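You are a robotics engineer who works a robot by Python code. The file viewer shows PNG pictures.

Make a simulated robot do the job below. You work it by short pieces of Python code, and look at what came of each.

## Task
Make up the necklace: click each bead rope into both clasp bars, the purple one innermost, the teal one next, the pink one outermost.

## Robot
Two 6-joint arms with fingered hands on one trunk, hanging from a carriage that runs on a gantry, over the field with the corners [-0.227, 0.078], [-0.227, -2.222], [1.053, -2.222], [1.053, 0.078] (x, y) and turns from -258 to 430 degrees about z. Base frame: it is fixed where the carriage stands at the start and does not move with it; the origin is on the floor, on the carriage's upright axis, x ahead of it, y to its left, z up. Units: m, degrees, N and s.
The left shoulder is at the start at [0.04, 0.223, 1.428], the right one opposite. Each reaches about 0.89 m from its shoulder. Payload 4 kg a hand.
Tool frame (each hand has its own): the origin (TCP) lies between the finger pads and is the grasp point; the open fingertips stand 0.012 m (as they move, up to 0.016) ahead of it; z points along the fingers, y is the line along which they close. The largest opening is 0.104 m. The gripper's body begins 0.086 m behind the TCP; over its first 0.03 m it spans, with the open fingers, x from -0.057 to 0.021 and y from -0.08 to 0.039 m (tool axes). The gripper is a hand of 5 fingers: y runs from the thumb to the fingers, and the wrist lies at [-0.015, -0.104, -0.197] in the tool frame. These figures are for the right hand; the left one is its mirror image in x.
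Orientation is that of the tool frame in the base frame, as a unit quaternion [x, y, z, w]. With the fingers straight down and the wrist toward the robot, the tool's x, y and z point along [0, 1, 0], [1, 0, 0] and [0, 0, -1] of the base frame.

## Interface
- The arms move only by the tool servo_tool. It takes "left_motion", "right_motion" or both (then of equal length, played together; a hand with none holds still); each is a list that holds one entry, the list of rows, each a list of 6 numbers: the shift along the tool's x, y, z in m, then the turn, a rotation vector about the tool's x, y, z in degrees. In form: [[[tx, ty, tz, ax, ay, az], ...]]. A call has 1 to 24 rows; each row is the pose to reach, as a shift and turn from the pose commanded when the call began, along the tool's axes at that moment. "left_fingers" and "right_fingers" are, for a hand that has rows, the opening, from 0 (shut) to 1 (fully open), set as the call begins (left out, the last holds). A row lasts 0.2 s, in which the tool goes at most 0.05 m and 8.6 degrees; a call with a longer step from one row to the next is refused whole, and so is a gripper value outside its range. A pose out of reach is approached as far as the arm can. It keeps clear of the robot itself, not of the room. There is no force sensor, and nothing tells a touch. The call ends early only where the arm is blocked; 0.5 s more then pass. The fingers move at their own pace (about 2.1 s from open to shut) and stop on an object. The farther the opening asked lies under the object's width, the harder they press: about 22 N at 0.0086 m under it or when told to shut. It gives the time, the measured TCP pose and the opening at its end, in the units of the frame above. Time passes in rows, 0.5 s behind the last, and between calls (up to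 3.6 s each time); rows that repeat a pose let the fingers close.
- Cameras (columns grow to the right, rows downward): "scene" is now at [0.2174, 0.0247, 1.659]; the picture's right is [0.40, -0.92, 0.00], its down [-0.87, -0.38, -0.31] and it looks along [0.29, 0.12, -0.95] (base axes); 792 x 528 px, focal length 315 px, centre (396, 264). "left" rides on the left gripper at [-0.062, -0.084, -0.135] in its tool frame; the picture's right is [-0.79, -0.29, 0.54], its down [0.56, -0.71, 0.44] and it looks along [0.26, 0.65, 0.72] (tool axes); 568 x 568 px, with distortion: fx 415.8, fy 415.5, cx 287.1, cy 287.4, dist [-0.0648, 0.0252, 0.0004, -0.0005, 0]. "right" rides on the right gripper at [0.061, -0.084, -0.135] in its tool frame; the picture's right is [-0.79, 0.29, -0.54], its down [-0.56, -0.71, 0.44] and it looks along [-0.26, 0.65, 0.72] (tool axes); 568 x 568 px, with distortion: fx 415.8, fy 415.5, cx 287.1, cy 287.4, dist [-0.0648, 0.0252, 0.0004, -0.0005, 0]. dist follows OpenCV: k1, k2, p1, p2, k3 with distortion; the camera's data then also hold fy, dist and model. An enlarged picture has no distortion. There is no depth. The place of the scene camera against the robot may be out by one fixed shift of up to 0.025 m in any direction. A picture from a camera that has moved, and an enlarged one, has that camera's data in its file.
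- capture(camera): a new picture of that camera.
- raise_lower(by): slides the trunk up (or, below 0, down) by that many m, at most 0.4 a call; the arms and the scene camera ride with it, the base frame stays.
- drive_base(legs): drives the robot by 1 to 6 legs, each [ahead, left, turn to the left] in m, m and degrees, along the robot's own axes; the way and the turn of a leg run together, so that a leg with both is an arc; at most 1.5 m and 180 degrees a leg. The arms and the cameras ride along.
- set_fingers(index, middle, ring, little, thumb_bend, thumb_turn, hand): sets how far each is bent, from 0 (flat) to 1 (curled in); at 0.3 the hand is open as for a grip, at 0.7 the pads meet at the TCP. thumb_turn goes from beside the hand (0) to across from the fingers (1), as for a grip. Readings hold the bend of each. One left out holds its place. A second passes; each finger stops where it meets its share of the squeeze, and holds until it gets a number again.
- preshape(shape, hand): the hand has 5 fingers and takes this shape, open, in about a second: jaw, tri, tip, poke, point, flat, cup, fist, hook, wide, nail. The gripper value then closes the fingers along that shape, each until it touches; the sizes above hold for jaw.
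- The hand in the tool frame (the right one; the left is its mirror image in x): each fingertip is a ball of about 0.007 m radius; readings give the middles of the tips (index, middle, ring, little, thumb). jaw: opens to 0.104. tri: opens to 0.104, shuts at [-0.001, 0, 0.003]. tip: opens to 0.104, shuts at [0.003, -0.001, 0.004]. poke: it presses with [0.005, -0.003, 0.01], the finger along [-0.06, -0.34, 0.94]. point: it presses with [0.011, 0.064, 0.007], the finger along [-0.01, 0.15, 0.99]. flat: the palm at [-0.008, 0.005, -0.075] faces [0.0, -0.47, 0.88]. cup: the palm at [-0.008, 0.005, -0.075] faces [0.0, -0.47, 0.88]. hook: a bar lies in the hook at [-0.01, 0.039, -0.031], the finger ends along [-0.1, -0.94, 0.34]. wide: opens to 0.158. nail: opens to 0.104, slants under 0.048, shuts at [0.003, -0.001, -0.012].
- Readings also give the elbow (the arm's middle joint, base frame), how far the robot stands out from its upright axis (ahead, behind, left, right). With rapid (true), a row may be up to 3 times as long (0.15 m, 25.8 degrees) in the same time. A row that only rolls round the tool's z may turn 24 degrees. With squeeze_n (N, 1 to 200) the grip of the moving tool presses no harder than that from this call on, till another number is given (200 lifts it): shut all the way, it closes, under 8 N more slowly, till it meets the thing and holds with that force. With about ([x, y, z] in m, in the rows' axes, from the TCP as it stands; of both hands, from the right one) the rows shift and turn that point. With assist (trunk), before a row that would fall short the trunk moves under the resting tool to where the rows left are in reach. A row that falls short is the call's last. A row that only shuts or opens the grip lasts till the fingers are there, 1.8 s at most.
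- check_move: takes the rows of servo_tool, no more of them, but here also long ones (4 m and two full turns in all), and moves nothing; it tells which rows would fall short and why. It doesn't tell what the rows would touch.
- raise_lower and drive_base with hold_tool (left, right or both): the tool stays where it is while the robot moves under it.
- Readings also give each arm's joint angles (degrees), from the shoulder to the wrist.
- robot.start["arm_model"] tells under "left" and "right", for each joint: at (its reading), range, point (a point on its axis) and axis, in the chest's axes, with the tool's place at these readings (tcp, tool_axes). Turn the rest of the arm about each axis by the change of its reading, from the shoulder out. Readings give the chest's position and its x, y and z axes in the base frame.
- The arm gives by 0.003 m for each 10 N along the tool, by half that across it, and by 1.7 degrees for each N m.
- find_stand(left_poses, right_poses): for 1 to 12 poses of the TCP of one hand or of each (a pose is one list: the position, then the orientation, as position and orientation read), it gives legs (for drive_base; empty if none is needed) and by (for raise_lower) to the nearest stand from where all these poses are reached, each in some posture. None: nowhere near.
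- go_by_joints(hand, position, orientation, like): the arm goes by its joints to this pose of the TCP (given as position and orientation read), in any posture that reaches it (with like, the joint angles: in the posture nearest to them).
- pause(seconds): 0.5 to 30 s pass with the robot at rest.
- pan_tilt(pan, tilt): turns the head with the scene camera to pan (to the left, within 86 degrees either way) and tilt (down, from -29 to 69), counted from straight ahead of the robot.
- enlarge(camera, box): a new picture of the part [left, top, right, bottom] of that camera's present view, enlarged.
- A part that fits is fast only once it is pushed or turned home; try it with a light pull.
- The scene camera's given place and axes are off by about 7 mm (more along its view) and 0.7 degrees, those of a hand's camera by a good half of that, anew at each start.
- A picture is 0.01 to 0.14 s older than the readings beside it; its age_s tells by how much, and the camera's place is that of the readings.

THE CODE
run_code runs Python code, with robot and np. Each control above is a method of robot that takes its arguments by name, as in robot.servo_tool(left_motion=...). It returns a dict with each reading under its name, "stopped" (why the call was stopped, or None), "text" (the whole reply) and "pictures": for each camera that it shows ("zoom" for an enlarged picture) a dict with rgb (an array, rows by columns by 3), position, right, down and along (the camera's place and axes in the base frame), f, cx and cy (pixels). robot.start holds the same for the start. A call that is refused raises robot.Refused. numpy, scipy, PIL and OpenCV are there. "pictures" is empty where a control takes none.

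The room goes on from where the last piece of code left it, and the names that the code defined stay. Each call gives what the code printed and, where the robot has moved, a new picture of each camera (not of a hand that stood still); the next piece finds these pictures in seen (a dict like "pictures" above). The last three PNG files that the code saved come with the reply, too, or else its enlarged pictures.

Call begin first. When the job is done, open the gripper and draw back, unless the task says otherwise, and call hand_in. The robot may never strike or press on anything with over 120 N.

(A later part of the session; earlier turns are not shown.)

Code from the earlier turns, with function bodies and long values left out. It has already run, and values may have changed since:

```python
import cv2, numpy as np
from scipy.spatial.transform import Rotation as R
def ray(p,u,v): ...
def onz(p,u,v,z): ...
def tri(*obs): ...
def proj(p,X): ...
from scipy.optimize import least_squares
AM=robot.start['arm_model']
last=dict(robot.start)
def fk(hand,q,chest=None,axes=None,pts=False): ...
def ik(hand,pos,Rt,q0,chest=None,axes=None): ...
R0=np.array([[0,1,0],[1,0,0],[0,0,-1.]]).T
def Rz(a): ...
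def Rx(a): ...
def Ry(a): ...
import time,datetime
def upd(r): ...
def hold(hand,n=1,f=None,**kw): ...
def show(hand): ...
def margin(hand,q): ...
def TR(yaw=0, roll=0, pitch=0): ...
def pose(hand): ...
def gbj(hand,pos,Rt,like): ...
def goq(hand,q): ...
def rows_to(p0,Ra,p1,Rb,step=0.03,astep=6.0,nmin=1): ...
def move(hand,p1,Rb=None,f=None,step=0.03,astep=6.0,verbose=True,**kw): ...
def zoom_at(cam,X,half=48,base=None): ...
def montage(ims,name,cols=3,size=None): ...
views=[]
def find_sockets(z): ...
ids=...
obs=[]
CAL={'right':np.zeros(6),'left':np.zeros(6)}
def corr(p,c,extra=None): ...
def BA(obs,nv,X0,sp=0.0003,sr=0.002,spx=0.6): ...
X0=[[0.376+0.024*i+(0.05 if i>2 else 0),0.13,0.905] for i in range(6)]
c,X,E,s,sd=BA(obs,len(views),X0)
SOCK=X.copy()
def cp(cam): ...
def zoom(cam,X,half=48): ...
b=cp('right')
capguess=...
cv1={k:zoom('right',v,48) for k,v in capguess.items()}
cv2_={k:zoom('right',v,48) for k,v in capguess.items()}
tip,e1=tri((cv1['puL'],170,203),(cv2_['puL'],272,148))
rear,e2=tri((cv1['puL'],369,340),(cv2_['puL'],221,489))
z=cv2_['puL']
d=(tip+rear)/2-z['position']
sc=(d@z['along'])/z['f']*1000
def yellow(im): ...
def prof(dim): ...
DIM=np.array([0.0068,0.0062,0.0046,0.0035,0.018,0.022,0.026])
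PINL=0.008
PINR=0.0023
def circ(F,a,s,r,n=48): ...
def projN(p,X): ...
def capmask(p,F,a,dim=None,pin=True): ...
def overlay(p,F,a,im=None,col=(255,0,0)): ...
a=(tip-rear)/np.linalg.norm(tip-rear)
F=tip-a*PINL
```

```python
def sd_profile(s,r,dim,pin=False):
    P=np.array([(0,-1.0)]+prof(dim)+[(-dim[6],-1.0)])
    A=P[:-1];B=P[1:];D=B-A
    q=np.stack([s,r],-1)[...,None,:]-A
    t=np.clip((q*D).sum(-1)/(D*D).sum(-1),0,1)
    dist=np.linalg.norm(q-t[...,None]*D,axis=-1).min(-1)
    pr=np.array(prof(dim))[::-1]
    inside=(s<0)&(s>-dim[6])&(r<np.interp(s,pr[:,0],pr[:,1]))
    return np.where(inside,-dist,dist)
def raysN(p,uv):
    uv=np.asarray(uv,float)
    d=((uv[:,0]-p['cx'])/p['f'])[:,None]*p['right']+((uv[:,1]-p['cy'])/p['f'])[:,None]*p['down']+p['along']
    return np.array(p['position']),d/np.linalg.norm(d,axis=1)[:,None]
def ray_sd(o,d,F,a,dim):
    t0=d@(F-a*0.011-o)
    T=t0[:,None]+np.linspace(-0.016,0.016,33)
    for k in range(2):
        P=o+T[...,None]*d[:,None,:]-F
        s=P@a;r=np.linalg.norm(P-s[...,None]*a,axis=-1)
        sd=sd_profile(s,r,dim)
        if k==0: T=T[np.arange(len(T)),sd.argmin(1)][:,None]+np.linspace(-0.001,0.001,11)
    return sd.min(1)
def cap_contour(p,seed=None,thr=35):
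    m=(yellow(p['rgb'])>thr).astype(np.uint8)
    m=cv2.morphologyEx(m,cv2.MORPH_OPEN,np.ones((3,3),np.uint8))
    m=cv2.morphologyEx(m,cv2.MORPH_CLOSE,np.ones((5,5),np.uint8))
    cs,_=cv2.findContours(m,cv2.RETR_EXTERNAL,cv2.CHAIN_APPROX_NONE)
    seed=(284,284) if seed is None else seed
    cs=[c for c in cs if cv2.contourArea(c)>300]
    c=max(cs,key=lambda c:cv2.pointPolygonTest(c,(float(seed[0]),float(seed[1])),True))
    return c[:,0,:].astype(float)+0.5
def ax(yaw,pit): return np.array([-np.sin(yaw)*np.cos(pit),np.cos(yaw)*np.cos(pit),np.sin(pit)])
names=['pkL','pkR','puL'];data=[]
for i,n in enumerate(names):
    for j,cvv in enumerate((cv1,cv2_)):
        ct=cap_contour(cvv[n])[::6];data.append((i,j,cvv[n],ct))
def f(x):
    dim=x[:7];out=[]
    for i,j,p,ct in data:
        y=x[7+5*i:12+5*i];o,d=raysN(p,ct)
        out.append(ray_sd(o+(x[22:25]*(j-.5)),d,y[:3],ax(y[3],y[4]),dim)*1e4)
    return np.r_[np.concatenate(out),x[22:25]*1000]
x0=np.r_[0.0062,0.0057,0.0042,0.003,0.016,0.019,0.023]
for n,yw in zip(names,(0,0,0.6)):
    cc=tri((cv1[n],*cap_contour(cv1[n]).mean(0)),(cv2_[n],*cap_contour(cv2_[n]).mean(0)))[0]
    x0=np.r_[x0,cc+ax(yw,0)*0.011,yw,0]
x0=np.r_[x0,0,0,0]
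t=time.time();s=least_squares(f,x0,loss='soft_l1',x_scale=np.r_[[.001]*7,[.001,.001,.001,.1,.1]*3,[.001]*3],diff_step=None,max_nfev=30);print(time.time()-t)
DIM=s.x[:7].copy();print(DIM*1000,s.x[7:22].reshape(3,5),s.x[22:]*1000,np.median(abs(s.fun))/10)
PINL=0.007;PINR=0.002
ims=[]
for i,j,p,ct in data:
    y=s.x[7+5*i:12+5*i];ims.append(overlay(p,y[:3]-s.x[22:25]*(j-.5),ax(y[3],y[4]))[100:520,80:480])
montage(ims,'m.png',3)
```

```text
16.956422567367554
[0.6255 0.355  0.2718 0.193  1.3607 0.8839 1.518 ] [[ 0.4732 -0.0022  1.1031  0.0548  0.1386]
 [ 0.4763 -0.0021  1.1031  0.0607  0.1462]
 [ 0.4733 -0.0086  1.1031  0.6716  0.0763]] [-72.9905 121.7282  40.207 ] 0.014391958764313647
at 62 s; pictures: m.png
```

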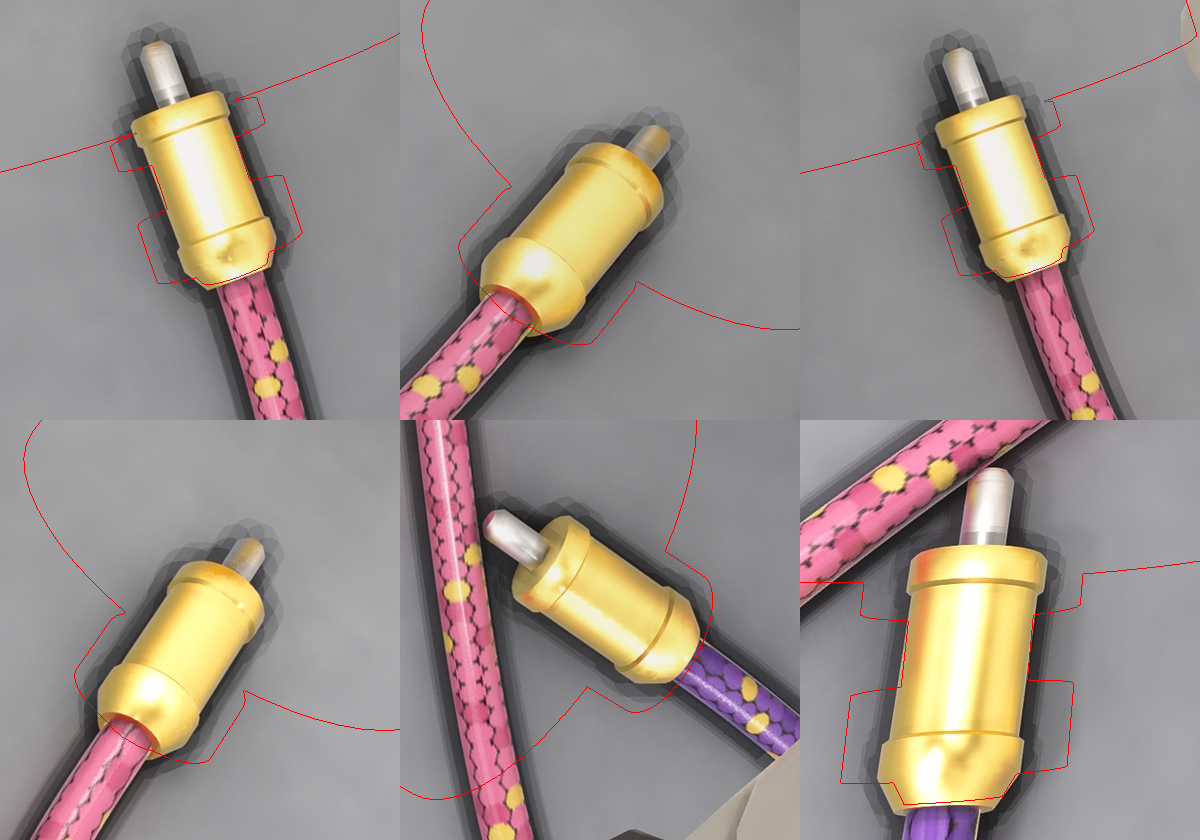

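```python
def f(x):
    dim=x[:7];out=[]
    for i,j,p,ct in data:
        y=x[7+5*i:12+5*i];o,d=raysN(p,ct)
        out.append(ray_sd(o+(x[22:25]*(j-.5)),d,y[:3],ax(y[3],y[4]),dim)*p['f']/np.linalg.norm(y[:3]-o))
    return np.r_[np.concatenate(out),x[22:25]*3000]
s=least_squares(f,x0,loss='soft_l1',x_scale=np.r_[[.001]*7,[.001,.001,.001,.1,.1]*3,[.001]*3],max_nfev=25)
DIM=s.x[:7].copy();print(DIM*1000,s.x[7:22].reshape(3,5),s.x[22:]*1000,np.median(abs(s.fun)))
ims=[]
for i,j,p,ct in data:
    y=s.x[7+5*i:12+5*i];ims.append(overlay(p,y[:3]-s.x[22:25]*(j-.5),ax(y[3],y[4]))[100:520,80:480])
montage(ims,'m.png',3)
```

```text
[ 5.5653  5.088   4.6712  2.8059 16.4669 18.4109 20.9207] [[ 0.5089  0.0797  0.8555  0.0331 -0.0634]
 [ 0.5528  0.0815  0.8557  0.0225 -0.0602]
 [ 0.5107 -0.0114  0.8566  0.6173 -0.0098]] [ 2.059   0.4152 -0.1173] 0.5320503896204367
at 62 s; pictures: m.png
```

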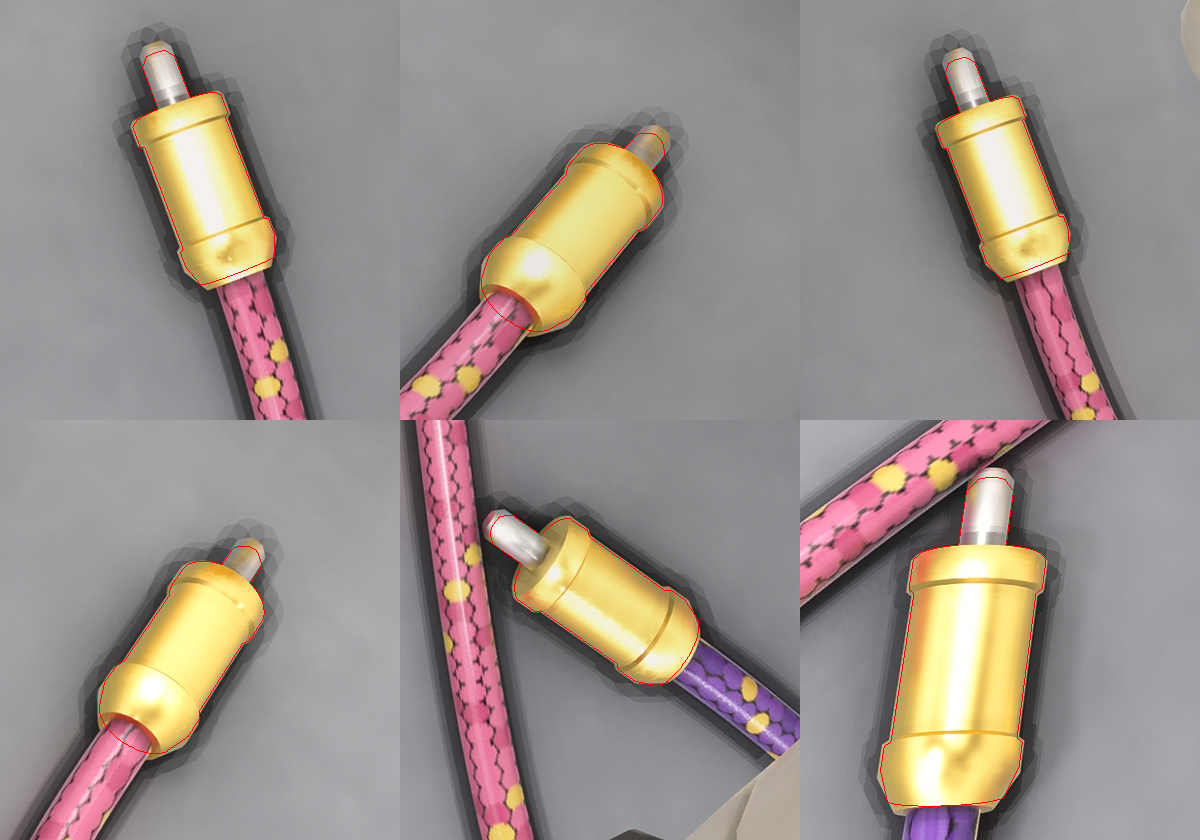

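```python
PINL=0.008
print(cv2_['puL']['position'],cv2_['puL']['along'],cv2_['puL']['age_s'])
b=cp('right');print(b['position'],b['along'])
r=upd(robot.pause(seconds=1));print(r['right_position'],r['right_orientation'])
b=cp('right');print(b['position'],b['along'])
print([ (v['base']['position'],v['L']['position'],v['R']['position']) for v in views[7:]], cv1['puL']['position'],corr(views[9]['base'],c)['position'])
def find_sock_pred(z,i):
    u,v=proj(z,SOCK[i]);H,W=z['rgb'].shape[:2]
    if not(15<u<W-15 and 15<v<H-15): return None
    hsv=cv2.cvtColor(cv2.GaussianBlur(z['rgb'],(3,3),0),cv2.COLOR_RGB2HSV)
    m=(hsv[...,1]<100).astype(np.uint8);m=cv2.morphologyEx(m,cv2.MORPH_CLOSE,np.ones((3,3),np.uint8))
    cs,_=cv2.findContours(m,cv2.RETR_LIST,cv2.CHAIN_APPROX_NONE)
    sc=z['f']/np.linalg.norm(SOCK[i]-z['position'])/1000;best=None
    for cc in cs:
        if len(cc)<15: continue
        e=cv2.fitEllipse(cc)
        if 5<e[1][1]/sc<8.5 and np.hypot(e[0][0]-u,e[0][1]-v)<5*sc and abs(cv2.contourArea(cc)/(np.pi*e[1][0]*e[1][1]/4)-1)<0.08:
            best=(e[0][0],e[0][1],(e[0][0]+.5-u)/sc,(e[0][1]+.5-v)/sc)
    return best
zl_=zoom('right',SOCK[1],75);zr_=zoom('right',SOCK[4],75)
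print([find_sock_pred(zl_ if i<3 else zr_,i) for i in range(6)])
for vi in (8,9):
    print([find_sock_pred(corr(views[vi]['L' if i<3 else 'R'],c),i) for i in range(6)])
```

```text
[ 0.5099 -0.0738  1.0997] [ 0.1509  0.6816 -0.716 ] 0.039
[ 0.5099 -0.0738  1.0997] [ 0.1509  0.6816 -0.716 ]
[0.5611, 0.02, 0.9703] [-0.084, 0.996, 0.0, 0.004]
[ 0.5102 -0.0739  1.1002] [ 0.1522  0.6808 -0.7165]
[(array([ 0.4188, -0.0249,  1.1281]), array([ 0.4188, -0.0249,  1.1281]), array([ 0.4188, -0.0249,  1.1281])), (array([0.4941, 0.0282, 1.2401]), array([0.4941, 0.0282, 1.2401]), array([0.4941, 0.0282, 1.2401])), (array([0.4345, 0.0563, 1.1466]), array([0.4345, 0.0563, 1.1466]), array([0.4345, 0.0563, 1.1466]))] [0.4313 0.057  1.1429] [0.4313 0.057  1.1429]
[None, (276.4752502441406, 287.0545349121094, np.float64(-2.1037086068065607), np.float64(-0.24384898577078615)), (378.1405334472656, 381.33111572265625, np.float64(-1.9814925977970979), np.float64(-0.14740534180035159)), (178.0906982421875, 196.7984619140625, np.float64(-1.808898643321748), np.float64(-0.07016509411322396)), (273.8690490722656, 285.7392883300781, np.float64(-1.7884570243924445), np.float64(-0.0669566232228875)), (367.4752197265625, 372.49761962890625, np.float64(-1.7557942947722611), np.float64(-0.08839611817973626))]
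[None, None, None, None, None, None]
[None, None, None, None, None, None]
at 63 s; pictures: scene, 108_zoom.png, 110_zoom.png
```

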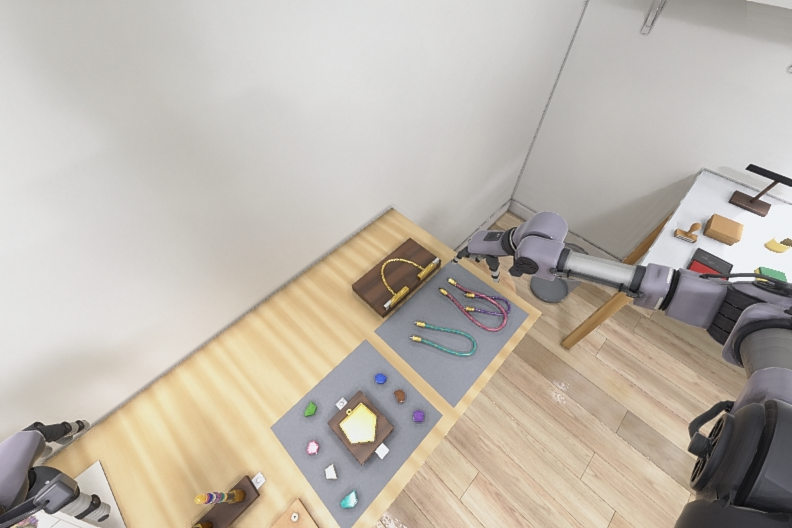

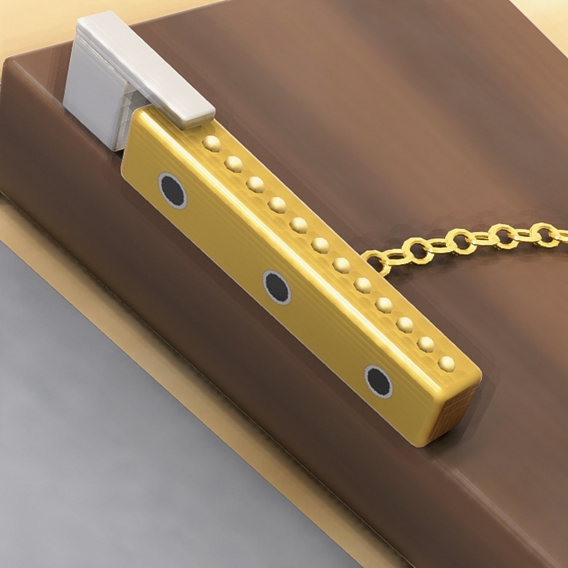

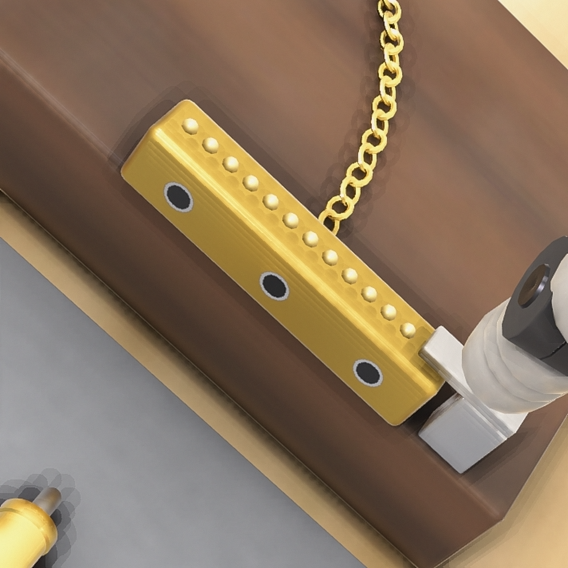

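```python
CAMT={'left':(np.array([-0.062,-0.084,-0.135]),np.array([[-0.79,-0.29,0.54],[0.56,-0.71,0.44],[0.26,0.65,0.72]]).T),
      'right':(np.array([0.061,-0.084,-0.135]),np.array([[-0.79,0.29,-0.54],[-0.56,-0.71,0.44],[-0.26,0.65,0.72]]).T)}
def obs_pose(Cdes,target,q0,zmin=0.98,wq=0.0):
    idx=[0,1,3,4,5,6];rg=np.array(AM['left']['range'])[idx]
    def f(x):
        q=np.zeros(7);q[idx]=x;p,Rt=fk('left',q)
        C=p+Rt@CAMT['left'][0];M=Rt@CAMT['left'][1];d=M.T@(target-C);d/=np.linalg.norm(d)
        hp=[p+Rt@np.array(v) for v in ([0,0.06,0],[0,-0.06,0],[0.055,0.055,-0.02],[0.06,0,-0.1],[-0.062,-0.084,-0.135],[0.015,-0.104,-0.197])]
        return np.r_[(C-Cdes)*np.array([5,5,10]),(d-np.array([0.36,0,0.933]))*3,[max(0,zmin-h[2])*20 for h in hp],(x-np.array(q0)[idx])*wq]
    s=least_squares(f,np.clip(np.array(q0,float)[idx],rg[:,0]+6,rg[:,1]-6),bounds=(rg[:,0]+5,rg[:,1]-5),x_scale=30)
    q=np.zeros(7);q[idx]=s.x;p,Rt=fk('left',q)
    return q.round(1),p,Rt,p+Rt@CAMT['left'][0],s.cost
for q0 in ([10,0,0,90,-90,80,-90],[10,0,0,90,-90,80,0],[10,0,0,90,-90,80,90],[10,0,0,90,-90,80,-160],[10,0,0,90,90,-80,0],[10,0,0,90,90,-80,90],[10,0,0,90,90,-80,-90],[10,0,0,90,-90,-80,0],[10,0,0,90,90,80,0],[10,0,0,90,90,80,120],[10,0,0,90,90,80,-120]):
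    q,p,Rt,C,cost=obs_pose(np.array([0.03,0.02,1.0]),np.array([0.45,0.11,0.885]),q0,wq=0.0003)
    print(q,'tcp',p,'cam',C,round(cost,4),'wrist',fk('left',q,pts=True)[5])
```

```text
[  -2.2  -18.     0.    79.5 -122.4   82.   -42.8] tcp [0.1693 0.0177 1.014 ] cam [0.0002 0.0346 0.9977] 0.0145 wrist [-0.0439 -0.0253  1.0659]
[  12.3  -18.     0.    63.1 -112.1   71.    35.1] tcp [0.1804 0.0997 1.0101] cam [0.0299 0.02   1.    ] 0.0001 wrist [-0.028   0.0526  1.0762]
[  12.4  -18.     0.    62.9 -112.    70.9   35.5] tcp [0.1803 0.1001 1.0097] cam [0.03 0.02 1.  ] 0.0002 wrist [-0.0277  0.053   1.0759]
[  -2.7  -10.2    0.    86.2 -123.4   66.8 -167. ] tcp [0.1091 0.0216 1.0113] cam [-0.0126 -0.0001  1.129 ] 1.1659 wrist [-0.0981 -0.0255  1.0812]
[  13.9  -18.     0.    83.5   66.   -81.6 -119.7] tcp [0.1413 0.1124 1.0124] cam [-0.0109  0.0362  0.9992] 0.0284 wrist [-0.0723  0.0764  1.0689]
[  1.9 -18.    0.   97.6  62.6 -95.9 167. ] tcp [0.1184 0.0399 1.0224] cam [-0.0479  0.0562  0.9878] 0.1051 wrist [-0.0998  0.0107  1.0616]
[  13.9  -18.     0.    83.5   66.1  -81.6 -119.8] tcp [0.1413 0.1124 1.0124] cam [-0.0109  0.0362  0.9992] 0.0278 wrist [-0.0722  0.0764  1.0689]
[  13.9  -18.     0.    83.5   66.   -81.6 -119.7] tcp [0.1412 0.1124 1.0124] cam [-0.0109  0.0362  0.9993] 0.0295 wrist [-0.0723  0.0764  1.0689]
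[  13.9  -18.     0.    83.5   66.1  -81.6 -119.7] tcp [0.1413 0.1124 1.0124] cam [-0.0109  0.0362  0.9992] 0.0296 wrist [-0.0722  0.0764  1.0689]
[  1.9 -18.    0.   97.6  62.6 -95.9 167. ] tcp [0.1184 0.0399 1.0224] cam [-0.0479  0.0562  0.9878] 0.1063 wrist [-0.0998  0.0107  1.0616]
[  13.9  -18.     0.    83.5   66.1  -81.6 -119.8] tcp [0.1413 0.1124 1.0124] cam [-0.0109  0.0362  0.9992] 0.0289 wrist [-0.0722  0.0764  1.0689]
at 63 s; pictures: none, as the robot has not moved
```

```python
qL,p,Rt,C,cost=obs_pose(np.array([-0.02,0.03,1.01]),np.array([0.45,0.10,0.885]),[12,-18,0,63,-112,71,35],wq=0.0003)
print(qL,p,C)
upd(robot.preshape(shape='fist',hand='left'))
seqL=[[22,10,0,110,-145,90,-110],[18,0,0,95,-125,75,-40],[16,-8,0,82,-115,72,15],qL.tolist()]
qa=np.array(last['left_joint angles'])
for q in seqL:
    print([fk('left',qa+(np.array(q)-qa)*t)[0].round(2).tolist() for t in (0.33,0.66,1)]);qa=np.array(q)
for q in seqL: goq('left',q)
```

```text
[  13.3  -12.7    0.    66.2 -108.5   78.1   36.5] [0.1358 0.0987 1.022 ] [-0.02  0.03  1.01]
[[-0.13, 0.14, 1.18], [-0.09, 0.14, 1.18], [-0.05, 0.15, 1.19]]
[[-0.02, 0.16, 1.19], [0.0, 0.18, 1.19], [0.02, 0.19, 1.19]]
[[0.03, 0.19, 1.16], [0.05, 0.19, 1.14], [0.07, 0.18, 1.11]]
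[[0.09, 0.16, 1.08], [0.11, 0.13, 1.05], [0.14, 0.1, 1.02]]
left want [22, 10, 0, 110, -145, 90, -110] got [21.9, 10.0, 0.0, 110.1, -145.0, 89.8, -110.0] [-0.0521, 0.152, 1.1864]
Traceback (most recent call last):
  File "code22", line 9, in <module>
    for q in seqL: goq('left',q)
                   ~~~^^^^^^^^^^
  File "code11", line 4, in goq
    r=gbj(hand,p,Rt,q)
  File "code10", line 5, in gbj
    return upd(robot.go_by_joints(hand=hand,position=[float(a) for a in pos],orientation=[float(a) for a in R.from_matrix(Rt).as_quat()],like=[float(a) for a in like]))
               ~~~~~~~~~~~~~~~~~~^^^^^^^^^^^^^^^^^^^^^^^^^^^^^^^^^^^^^^^^^^^^^^^^^^^^^^^^^^^^^^^^^^^^^^^^^^^^^^^^^^^^^^^^^^^^^^^^^^^^^^^^^^^^^^^^^^^^^^^^^^^^^^^^^^^^^^
Refused: it found no way there; nothing moved
at 67 s; pictures: scene, left
```

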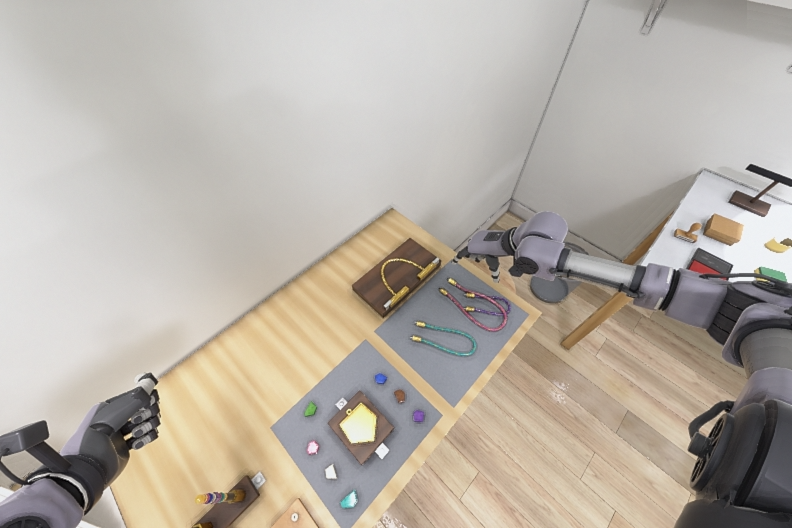

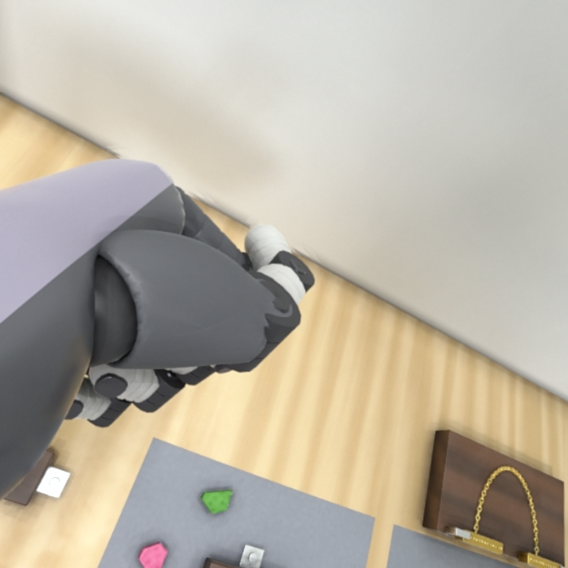

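```python
seqL=[[14,8,0,100,-140,50,-100],[10,0,0,90,-125,40,-35],[10,-5,0,80,-115,50,30],qL.tolist()]
qa=np.array(last['left_joint angles'])
for q in seqL:
    print([fk('left',qa+(np.array(q)-qa)*t)[0].round(2).tolist() for t in (0.33,0.66,1)]);qa=np.array(q)
for q in seqL:
    try: goq('left',q)
    except robot.Refused as e: print('refused',q,e);break
```

```text
[[-0.05, 0.18, 1.19], [-0.05, 0.2, 1.19], [-0.06, 0.22, 1.18]]
[[-0.06, 0.23, 1.18], [-0.06, 0.24, 1.17], [-0.06, 0.24, 1.14]]
[[-0.04, 0.24, 1.11], [-0.02, 0.22, 1.07], [0.0, 0.21, 1.04]]
[[0.05, 0.18, 1.03], [0.1, 0.14, 1.02], [0.14, 0.1, 1.02]]
refused [14, 8, 0, 100, -140, 50, -100] it found no way there; nothing moved
at 67 s; pictures: scene
```

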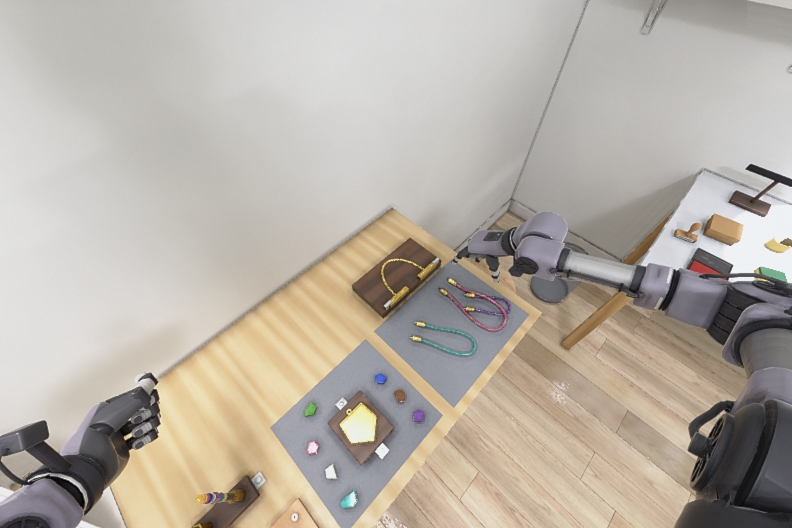

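```python
print(last['left_joint angles'],last['left_elbow'])
for q in seqL+[[18,0,0,95,-125,75,-40]]:
    p0,Ra=pose('left');p1,Rb=fk('left',q)
    rows=rows_to(p0,Ra,p1,Rb,0.05,12)
    print(q,robot.check_move(left_motion=[rows])['text'])
r=upd(robot.pan_tilt(pan=20,tilt=55))
```

```text
[21.9, 10.0, 0.0, 110.1, -145.0, 89.8, -110.0] [-0.2532, -0.1941, 1.1232]
[14, 8, 0, 100, -140, 50, -100] every row is in reach
left fingertips at the last pose, as now bent (base frame): [[-0.098, 0.191, 1.199], [-0.107, 0.186, 1.182], [-0.107, 0.174, 1.169], [-0.108, 0.164, 1.156], [-0.105, 0.243, 1.19]]
[10, 0, 0, 90, -125, 40, -35] every row is in reach
left fingertips at the last pose, as now bent (base frame): [[-0.086, 0.197, 1.138], [-0.072, 0.184, 1.133], [-0.061, 0.172, 1.14], [-0.05, 0.161, 1.145], [-0.071, 0.23, 1.098]]
[10, -5, 0, 80, -115, 50, 30] left hand would fall short: row 6, 7, 8, 9, 10, 11, 12, 13, 14, 15 (row 6: joint 6 at its end (1 is at the shoulder); short by 0.011 m and 11.0 degrees; another posture of the arm reaches the last pose; with assist the robot looks for a place from which the rows are in reach)
left fingertips at the last pose, as now bent (base frame): [[-0.02, 0.16, 1.055], [-0.013, 0.157, 1.073], [-0.017, 0.159, 1.09], [-0.019, 0.162, 1.106], [0.03, 0.164, 1.036]]
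[13.3, -12.7, 0.0, 66.2, -108.5, 78.1, 36.5] left hand would fall short: row 5, 6, 7, 8, 9, 10, 11, 12, 13, 14 (row 5: joint 6 at its end (1 is at the shoulder); short by 0.013 m and 8.0 degrees; the last pose is in reach with the trunk moved by 0.1 m; with assist the robot looks for a place from which the rows are in reach)
left fingertips at the last pose, as now bent (base frame): [[0.09, 0.077, 1.036], [0.09, 0.08, 1.056], [0.085, 0.091, 1.069], [0.082, 0.101, 1.081], [0.137, 0.052, 1.038]]
[18, 0, 0, 95, -125, 75, -40] every row is in reach
left fingertips at the last pose, as now bent (base frame): [[-0.028, 0.164, 1.19], [-0.023, 0.145, 1.185], [-0.019, 0.13, 1.19], [-0.013, 0.115, 1.195], [-0.008, 0.185, 1.145]]
at 68 s; pictures: scene
```

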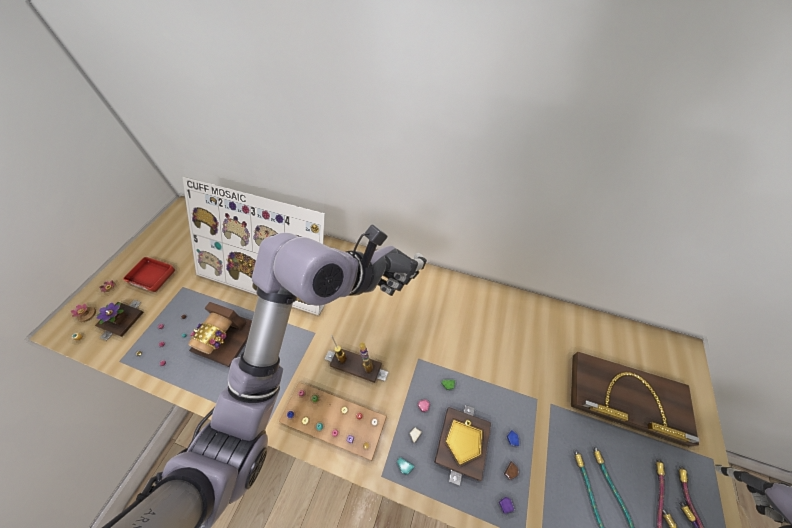

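```python
S=seen['scene']
b0=onz(S,320,314,0.851);print('card bottom',b0)
for z_ in (1.0,1.05,1.1,1.15): print(z_,onz(S,326,214,z_))
print('stand base',onz(S,365,368,0.87),onz(S,340,356,0.87),[onz(S,361,345,z_) for z_ in (0.92,0.95,0.98)],[onz(S,331,339,z_) for z_ in (0.92,0.95,0.98)])
def jrows(hand,q1,n=None):
    q0=np.array(last[hand+'_joint angles']);q1=np.array(q1,float)
    p0,Ra=fk(hand,q0)
    n=n or int(np.ceil(np.abs(q1-q0).max()/5))
    rows=[]
    for k in range(1,n+1):
        p,Rt=fk(hand,q0+(q1-q0)*k/n)
        rows.append([float(a) for a in np.r_[Ra.T@(p-p0),R.from_matrix(Ra.T@Rt).as_rotvec(degrees=True)]])
    return rows
seqL=[[20,-5,0,98,-125,80,-40],[17,-11,0,82,-113,76,25],qL.tolist()]
for q in seqL: print(np.array(fk('left',q,pts=True))[3:].round(3).tolist(),fk('left',q)[0])
print(robot.check_move(left_motion=[jrows('left',seqL[0])])['text'])
```

```text
card bottom [-0.3458  0.1633  0.851 ]
1.0 [-0.4198  0.4059  1.    ]
1.05 [-0.3892  0.3656  1.05  ]
1.1 [-0.3585  0.3253  1.1   ]
1.15 [-0.3279  0.2849  1.15  ]
stand base [-0.1591  0.0595  0.87  ] [-0.2326  0.0661  0.87  ] [array([-0.1811,  0.0961,  0.92  ]), array([-0.1741,  0.0867,  0.95  ]), array([-0.167 ,  0.0772,  0.98  ])] [array([-0.2587,  0.085 ,  0.92  ]), array([-0.2486,  0.076 ,  0.95  ]), array([-0.2385,  0.067 ,  0.98  ])]
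[[-0.164, -0.203, 1.116], [-0.162, -0.102, 1.136], [-0.132, 0.058, 1.282], [-0.085, 0.08, 1.263]] [0.0556 0.1699 1.2339]
[[-0.128, -0.222, 1.114], [-0.119, -0.12, 1.1], [-0.099, 0.078, 1.194], [-0.047, 0.091, 1.185]] [0.1001 0.1599 1.135 ]
[[-0.118, -0.243, 1.108], [-0.103, -0.152, 1.062], [-0.076, 0.065, 1.087], [-0.021, 0.07, 1.08]] [0.1357 0.0986 1.022 ]
every row is in reach
left fingertips at the last pose, as now bent (base frame): [[0.008, 0.15, 1.233], [0.011, 0.131, 1.228], [0.014, 0.115, 1.233], [0.018, 0.1, 1.237], [0.032, 0.171, 1.191]]
at 68 s; pictures: scene
```

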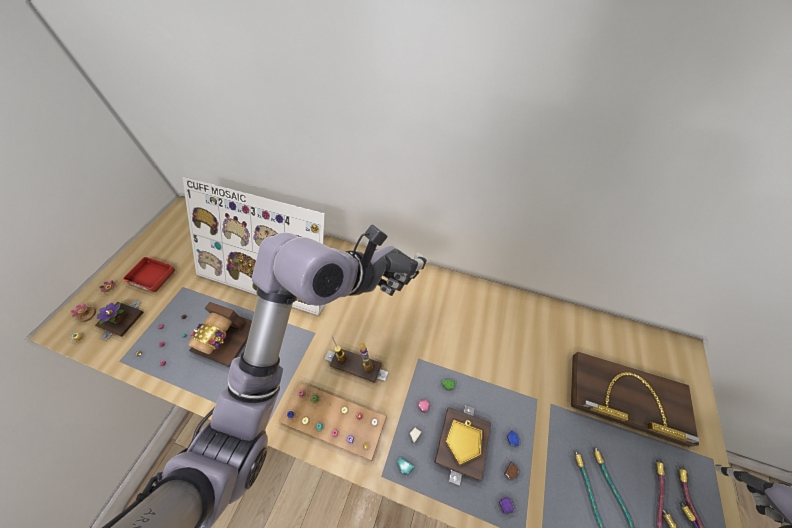

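```python
for q in seqL:
    r=upd(robot.servo_tool(left_motion=[jrows('left',q)]));print(q,r['left_joint angles'],r['left_position'])
    if r['stopped']: break
r=upd(robot.pan_tilt(pan=-40,tilt=58))
```

```text
[20, -5, 0, 98, -125, 80, -40] [20.2, -5.2, 0.0, 98.0, -125.3, 80.4, -39.6] [0.0563, 0.1709, 1.2335]
[17, -11, 0, 82, -113, 76, 25] [16.9, -10.8, 0.0, 81.7, -112.6, 75.6, 24.4] [0.0972, 0.161, 1.133]
[13.3, -12.7, 0.0, 66.2, -108.5, 78.1, 36.5] [16.4, -11.2, 0.0, 79.1, -112.1, 76.2, 27.0] [0.1046, 0.1532, 1.1142]
at 77 s; pictures: scene, left
```

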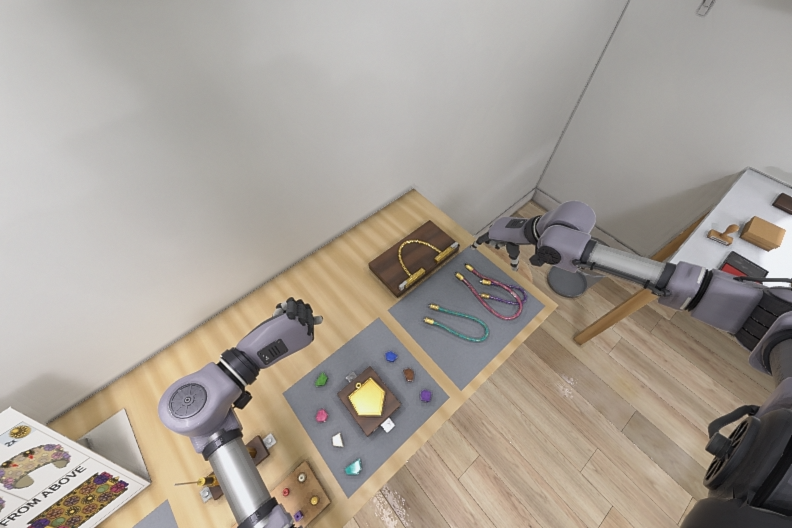

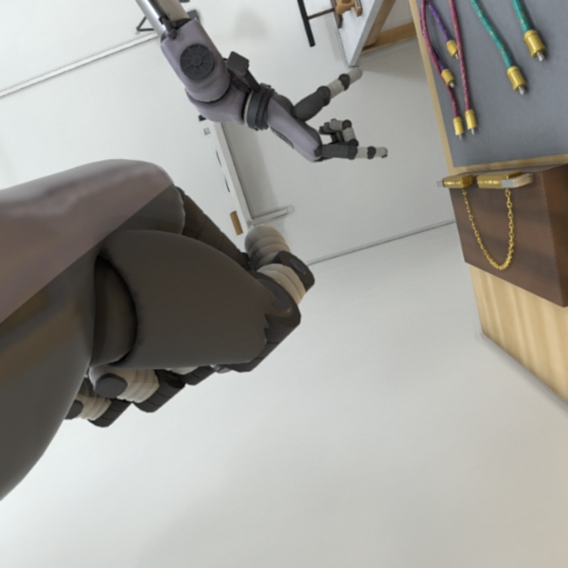

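```python
S2=seen['scene']
print(tri((S,331,339),(S2,175,484)),tri((S,340,356),(S2,212,481)))
print(robot.check_move(left_motion=[jrows('left',qL)])['text'])
print(np.array(fk('left',last['left_joint angles'],pts=True))[3:].round(3).tolist())
z=robot.enlarge(camera='scene',box=[160,410,290,520])
z=robot.enlarge(camera='left',box=[440,100,540,200])
```

```text
(array([-0.2239,  0.0541,  1.0234]), [0.0001, 0.0001]) (array([-0.2288,  0.0591,  0.8846]), [0.0031, 0.0031])
left hand would fall short: row 1, 2, 3 (row 1: the arm would meet the robot's body; short by 0.037 m and 8.0 degrees; the last pose is in reach with the trunk moved by 0.1 m; with assist the robot looks for a place from which the rows are in reach)
left fingertips at the last pose, as now bent (base frame): [[0.091, 0.077, 1.035], [0.091, 0.08, 1.055], [0.086, 0.09, 1.067], [0.083, 0.1, 1.08], [0.137, 0.051, 1.037]]
[[-0.127, -0.224, 1.113], [-0.117, -0.123, 1.093], [-0.096, 0.079, 1.176], [-0.043, 0.091, 1.166]]
at 77 s; pictures: scene, 133_zoom.png, 134_zoom.png
```

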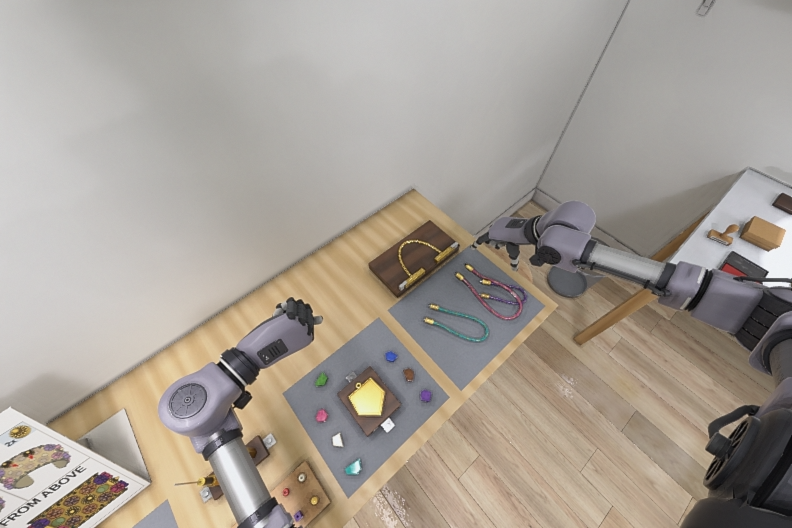

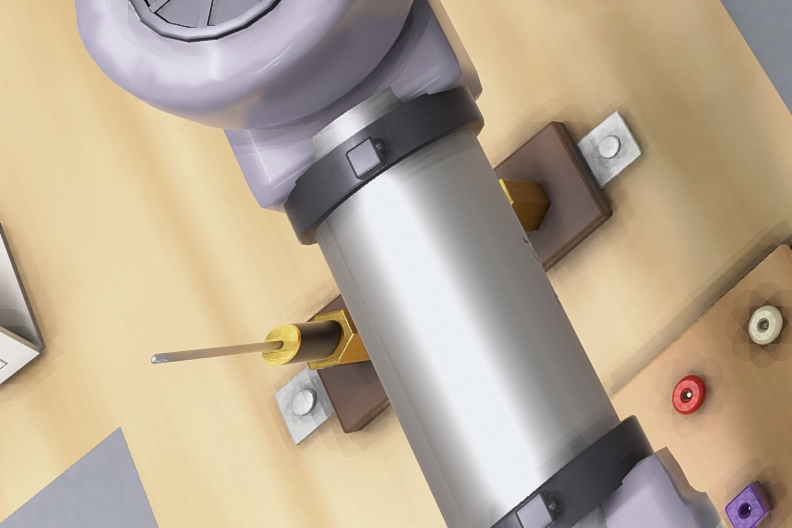

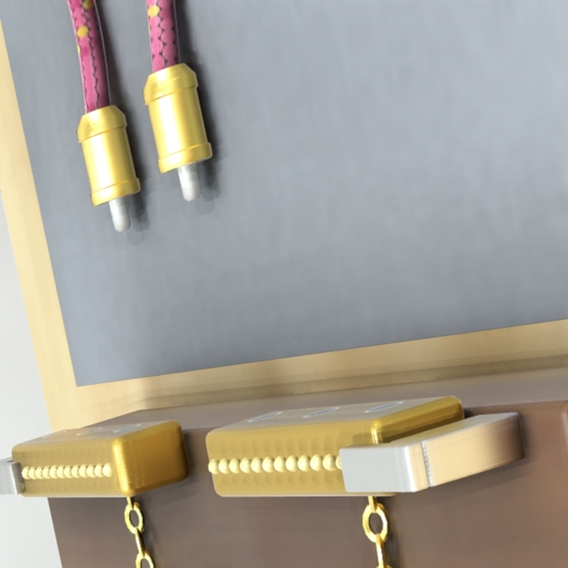

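```python
r=move('right',np.array([0.45,0.05,0.95]),TR(90,0,0)@R.from_euler('y',0,degrees=True).as_matrix(),f=0.3)
r=hold('right',1,0.11);show('right')
upd(robot.pause(seconds=1));show('right')
p,Rt=pose('right')
z1_=zoom('left',p+np.array([0,0,0.015]),45)
z2_=zoom('right',p,70)
def draw_tips(z,hand='right'):
    im=z['rgb'].copy();p,Rt=pose(hand)
    for i in (0,4):
        X=p+Rt@np.array(last[hand+'_fingertips'][i]);u,v=proj(z,X)
        cv2.circle(im,(int(u),int(v)),int(0.007*z['f']/((X-z['position'])@z['along'])),(255,0,0),1)
    return im
montage([draw_tips(z1_),draw_tips(z2_)],'m.png',2)
```

```text
right at [0.4497 0.0504 0.9515] err mm [-0.3  0.4  1.5] deg [0.2 0.1 0.1] q [-10.2, 33.1, 0.0, 108.1, 26.1, -58.5, 11.1] w 0.0438
right tip w 0.0134 bend [0.67, 0.93, 0.95, 0.96, 0.65, 1.0] tips [[0.0056, 0.0121, 0.003], [-0.0105, -0.0048, -0.0468], [-0.0257, -0.0071, -0.0549], [-0.0418, -0.0102, -0.0617], [-0.0001, -0.0134, 0.0037]]
right tip w 0.0114 bend [0.66, 0.93, 0.95, 0.96, 0.65, 1.0] tips [[0.0077, 0.0119, 0.0037], [-0.0105, -0.0048, -0.0468], [-0.0257, -0.0071, -0.0549], [-0.0418, -0.0102, -0.0617], [-0.0001, -0.0141, 0.0023]]
at 81 s; pictures: scene, right, m.png
```

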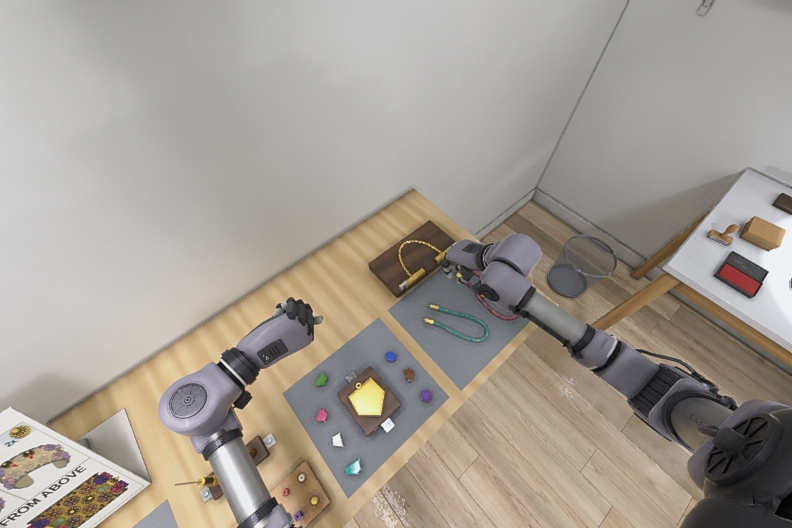

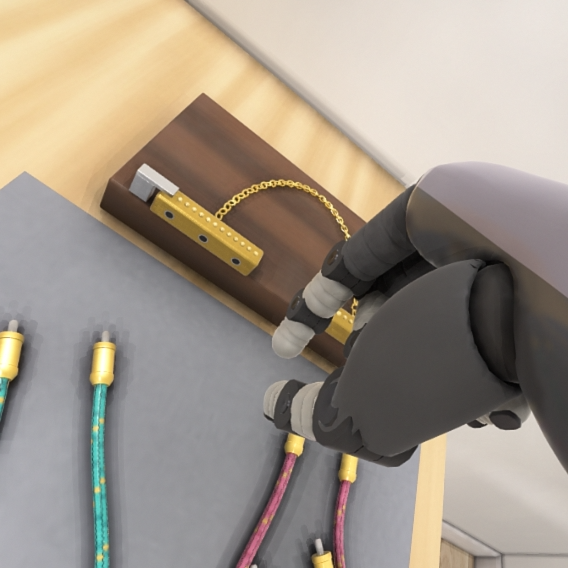

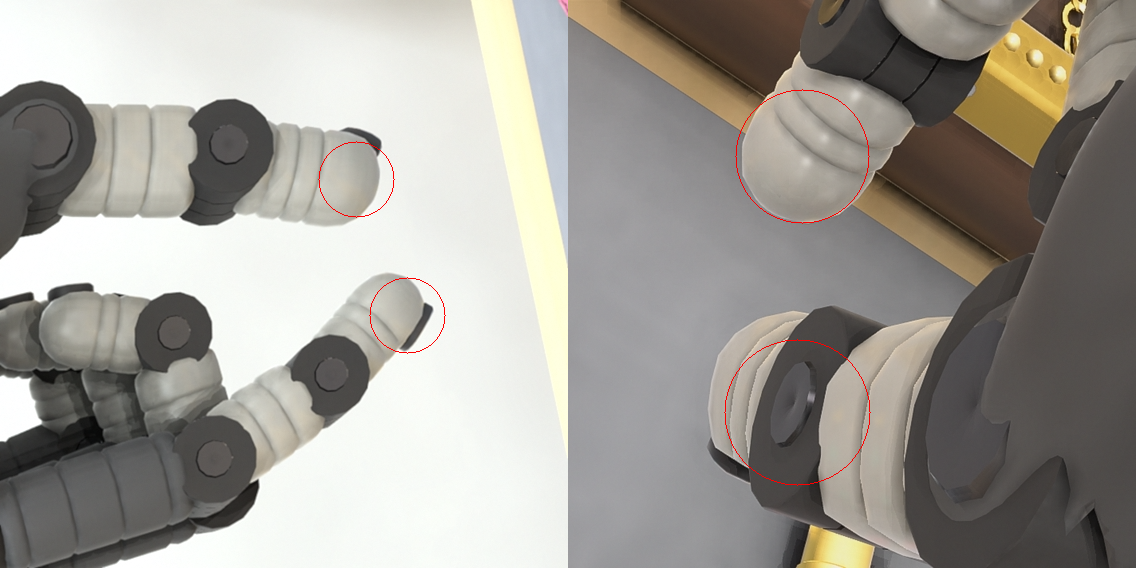

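```python
def Gmat(psi=12,lam=15):
    ps,la=np.radians([psi,lam])
    u=np.array([np.sin(ps),np.cos(ps),0]);a0=np.array([np.cos(ps),-np.sin(ps),0]);d0=np.array([0,0,1.])
    return np.array([np.cos(la)*a0+np.sin(la)*d0,u,-np.sin(la)*a0+np.cos(la)*d0]).T
G=Gmat();CT=np.array([0.0032,-0.0008,0.0032])
def gpose(P,yaw=0,roll=0,pitch=0):
    Rt=Rz(yaw)@Rx(pitch)@Ry(roll)@R0@G.T
    return np.array(P,float)-Rt@CT,Rt
def pinch(): 
    p,Rt=pose('right');return p+Rt@CT
def gmove(P,yaw=0,roll=0,pitch=0,**kw):
    p,Rt=gpose(P,yaw,roll,pitch);return move('right',p,Rt,**kw)
def shift(d,n=None,hand='right',rot=None,about=None,**kw):
    p,Rt=pose(hand);d=np.array(d,float);n=n or max(1,int(np.ceil(np.linalg.norm(d)/0.01)))
    dt=Rt.T@d;rv=np.zeros(3) if rot is None else Rt.T@np.array(rot,float)
    rows=[[float(a) for a in np.r_[dt*k/n,rv*k/n]] for k in range(1,n+1)]
    if about is not None: kw['about']=[float(a) for a in about]
    return upd(robot.servo_tool(**{hand+'_motion':[rows]},**kw))
q=last['right_joint angles']
for P,y,ro in [((0.46,0.07,0.86),0,0),((0.537,0.12,0.889),0,30),((0.369,0.12,0.889),0,-25),((0.417,0.12,0.889),0,0),((0.35,0.03,0.86),20,0),((0.3,-0.08,0.86),80,0)]:
    q,e=ik('right',*gpose(P,y,ro),q);print(P,q,e)
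gmove((0.46,0.06,0.93),0)
gmove((0.46,0.07,0.872),0,step=0.015)
p0=pinch();print(p0)
for k in range(16):
    shift((0,0,-0.001));P=pinch();t=np.array(last['right_fingertips'])
    print(k+1,((P-p0)*1000).round(1),round(P[2],4),(t[[0,4]]*1000).round(1).tolist())
    if (P[2]-p0[2])+0.001*(k+1)>0.0012: break
```

```text
(0.46, 0.07, 0.86) [  6.5   6.5   0.   75.1 -30.4 -77.2 111.9] 0.0
(0.537, 0.12, 0.889) [ 21.2  26.4   0.   62.6  19.4 -80.3  96.7] 0.0
(0.369, 0.12, 0.889) [ 16.5  -9.1   0.   51.4 -72.4 -79.9 130.5] 0.0
(0.417, 0.12, 0.889) [ 14.5   0.9   0.   70.7 -35.6 -80.9 110.9] 0.0
(0.35, 0.03, 0.86) [ -6.3  -5.7   0.   89.8 -40.  -68.1  95.3] 0.0
(0.3, -0.08, 0.86) [-30.    3.3   0.  113.9   0.7 -47.4  28.9] 0.0
right at [0.4595 0.0563 0.9314] err mm [-0.6  0.3 -0.8] deg [-0.   0.1  0.1] q [4.3, 8.0, 0.0, 90.7, -27.9, -89.0, 105.2] w 0.0113
right at [0.4603 0.0631 0.8742] err mm [ 0.2 -2.9 -0. ] deg [-0.2  0.1  0.2] q [5.7, 6.9, 0.0, 78.3, -29.6, -79.3, 110.4] w 0.0113
[0.4602 0.0671 0.8719]
1 [ 0.   0.5 -0.4] 0.8715 [[7.7, 11.9, 3.7], [-0.1, -14.1, 2.3]]
2 [ 0.7  1.6 -1.8] 0.8701 [[7.7, 11.9, 3.7], [-0.1, -14.1, 2.3]]
3 [ 0.   2.6 -3.5] 0.8684 [[7.7, 11.9, 3.7], [-0.1, -14.1, 2.3]]
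4 [ 0.3  1.8 -3.1] 0.8688 [[7.7, 11.9, 3.7], [-0.1, -14.1, 2.3]]
5 [ 0.3  1.9 -3. ] 0.869 [[7.7, 11.9, 3.7], [-0.1, -14.1, 2.3]]
at 88 s; pictures: scene, right
```

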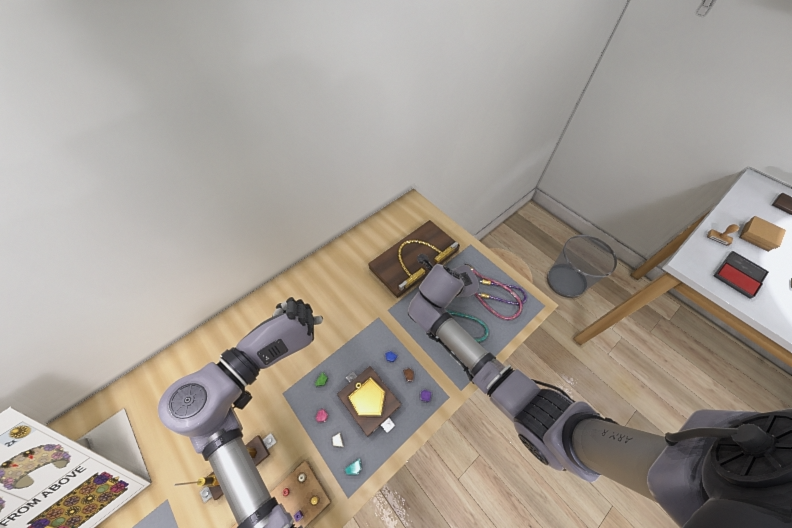

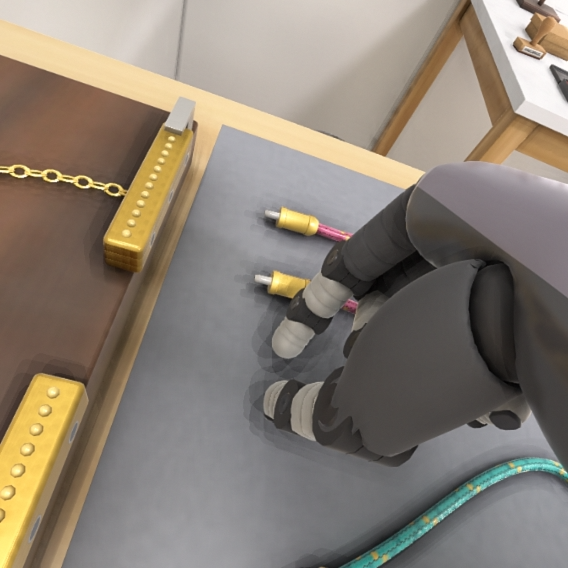

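```python
ims=[zoom('left',pinch(),40)]
for k in range(5):
    shift((0,0,-0.002));P=pinch();t=np.array(last['right_fingertips'])
    print(k+1,((P-p0)*1000).round(1),round(P[2],4),(t[[0,4]]*1000).round(1).tolist(),last['right_joint angles'])
    ims.append(zoom('left',pinch(),40))
montage(ims,'m.png',3)
```

```text
1 [ 0.2  2.4 -6.9] 0.865 [[7.7, 11.9, 3.7], [-0.1, -14.1, 2.3]] [6.1, 6.8, 0.0, 76.6, -29.9, -78.2, 111.0]
2 [-0.9  1.8 -9.1] 0.8628 [[7.7, 11.9, 3.7], [-0.1, -14.1, 2.3]] [6.2, 6.7, 0.0, 76.1, -30.0, -77.9, 111.2]
3 [ -0.3   2.1 -10.4] 0.8616 [[7.7, 11.9, 3.7], [-0.1, -14.1, 2.3]] [6.4, 6.7, 0.0, 75.5, -30.0, -77.4, 111.5]
4 [  1.2   3.2 -12.8] 0.8592 [[5.5, 10.6, 3.5], [-0.1, -14.1, 2.3]] [6.4, 6.7, 0.0, 75.2, -30.1, -77.1, 111.7]
5 [  1.2   3.2 -13.1] 0.8589 [[6.1, 11.6, 4.4], [-0.1, -14.1, 2.3]] [6.3, 6.7, 0.0, 75.1, -30.2, -77.0, 111.8]
at 91 s; pictures: scene, right, m.png
```

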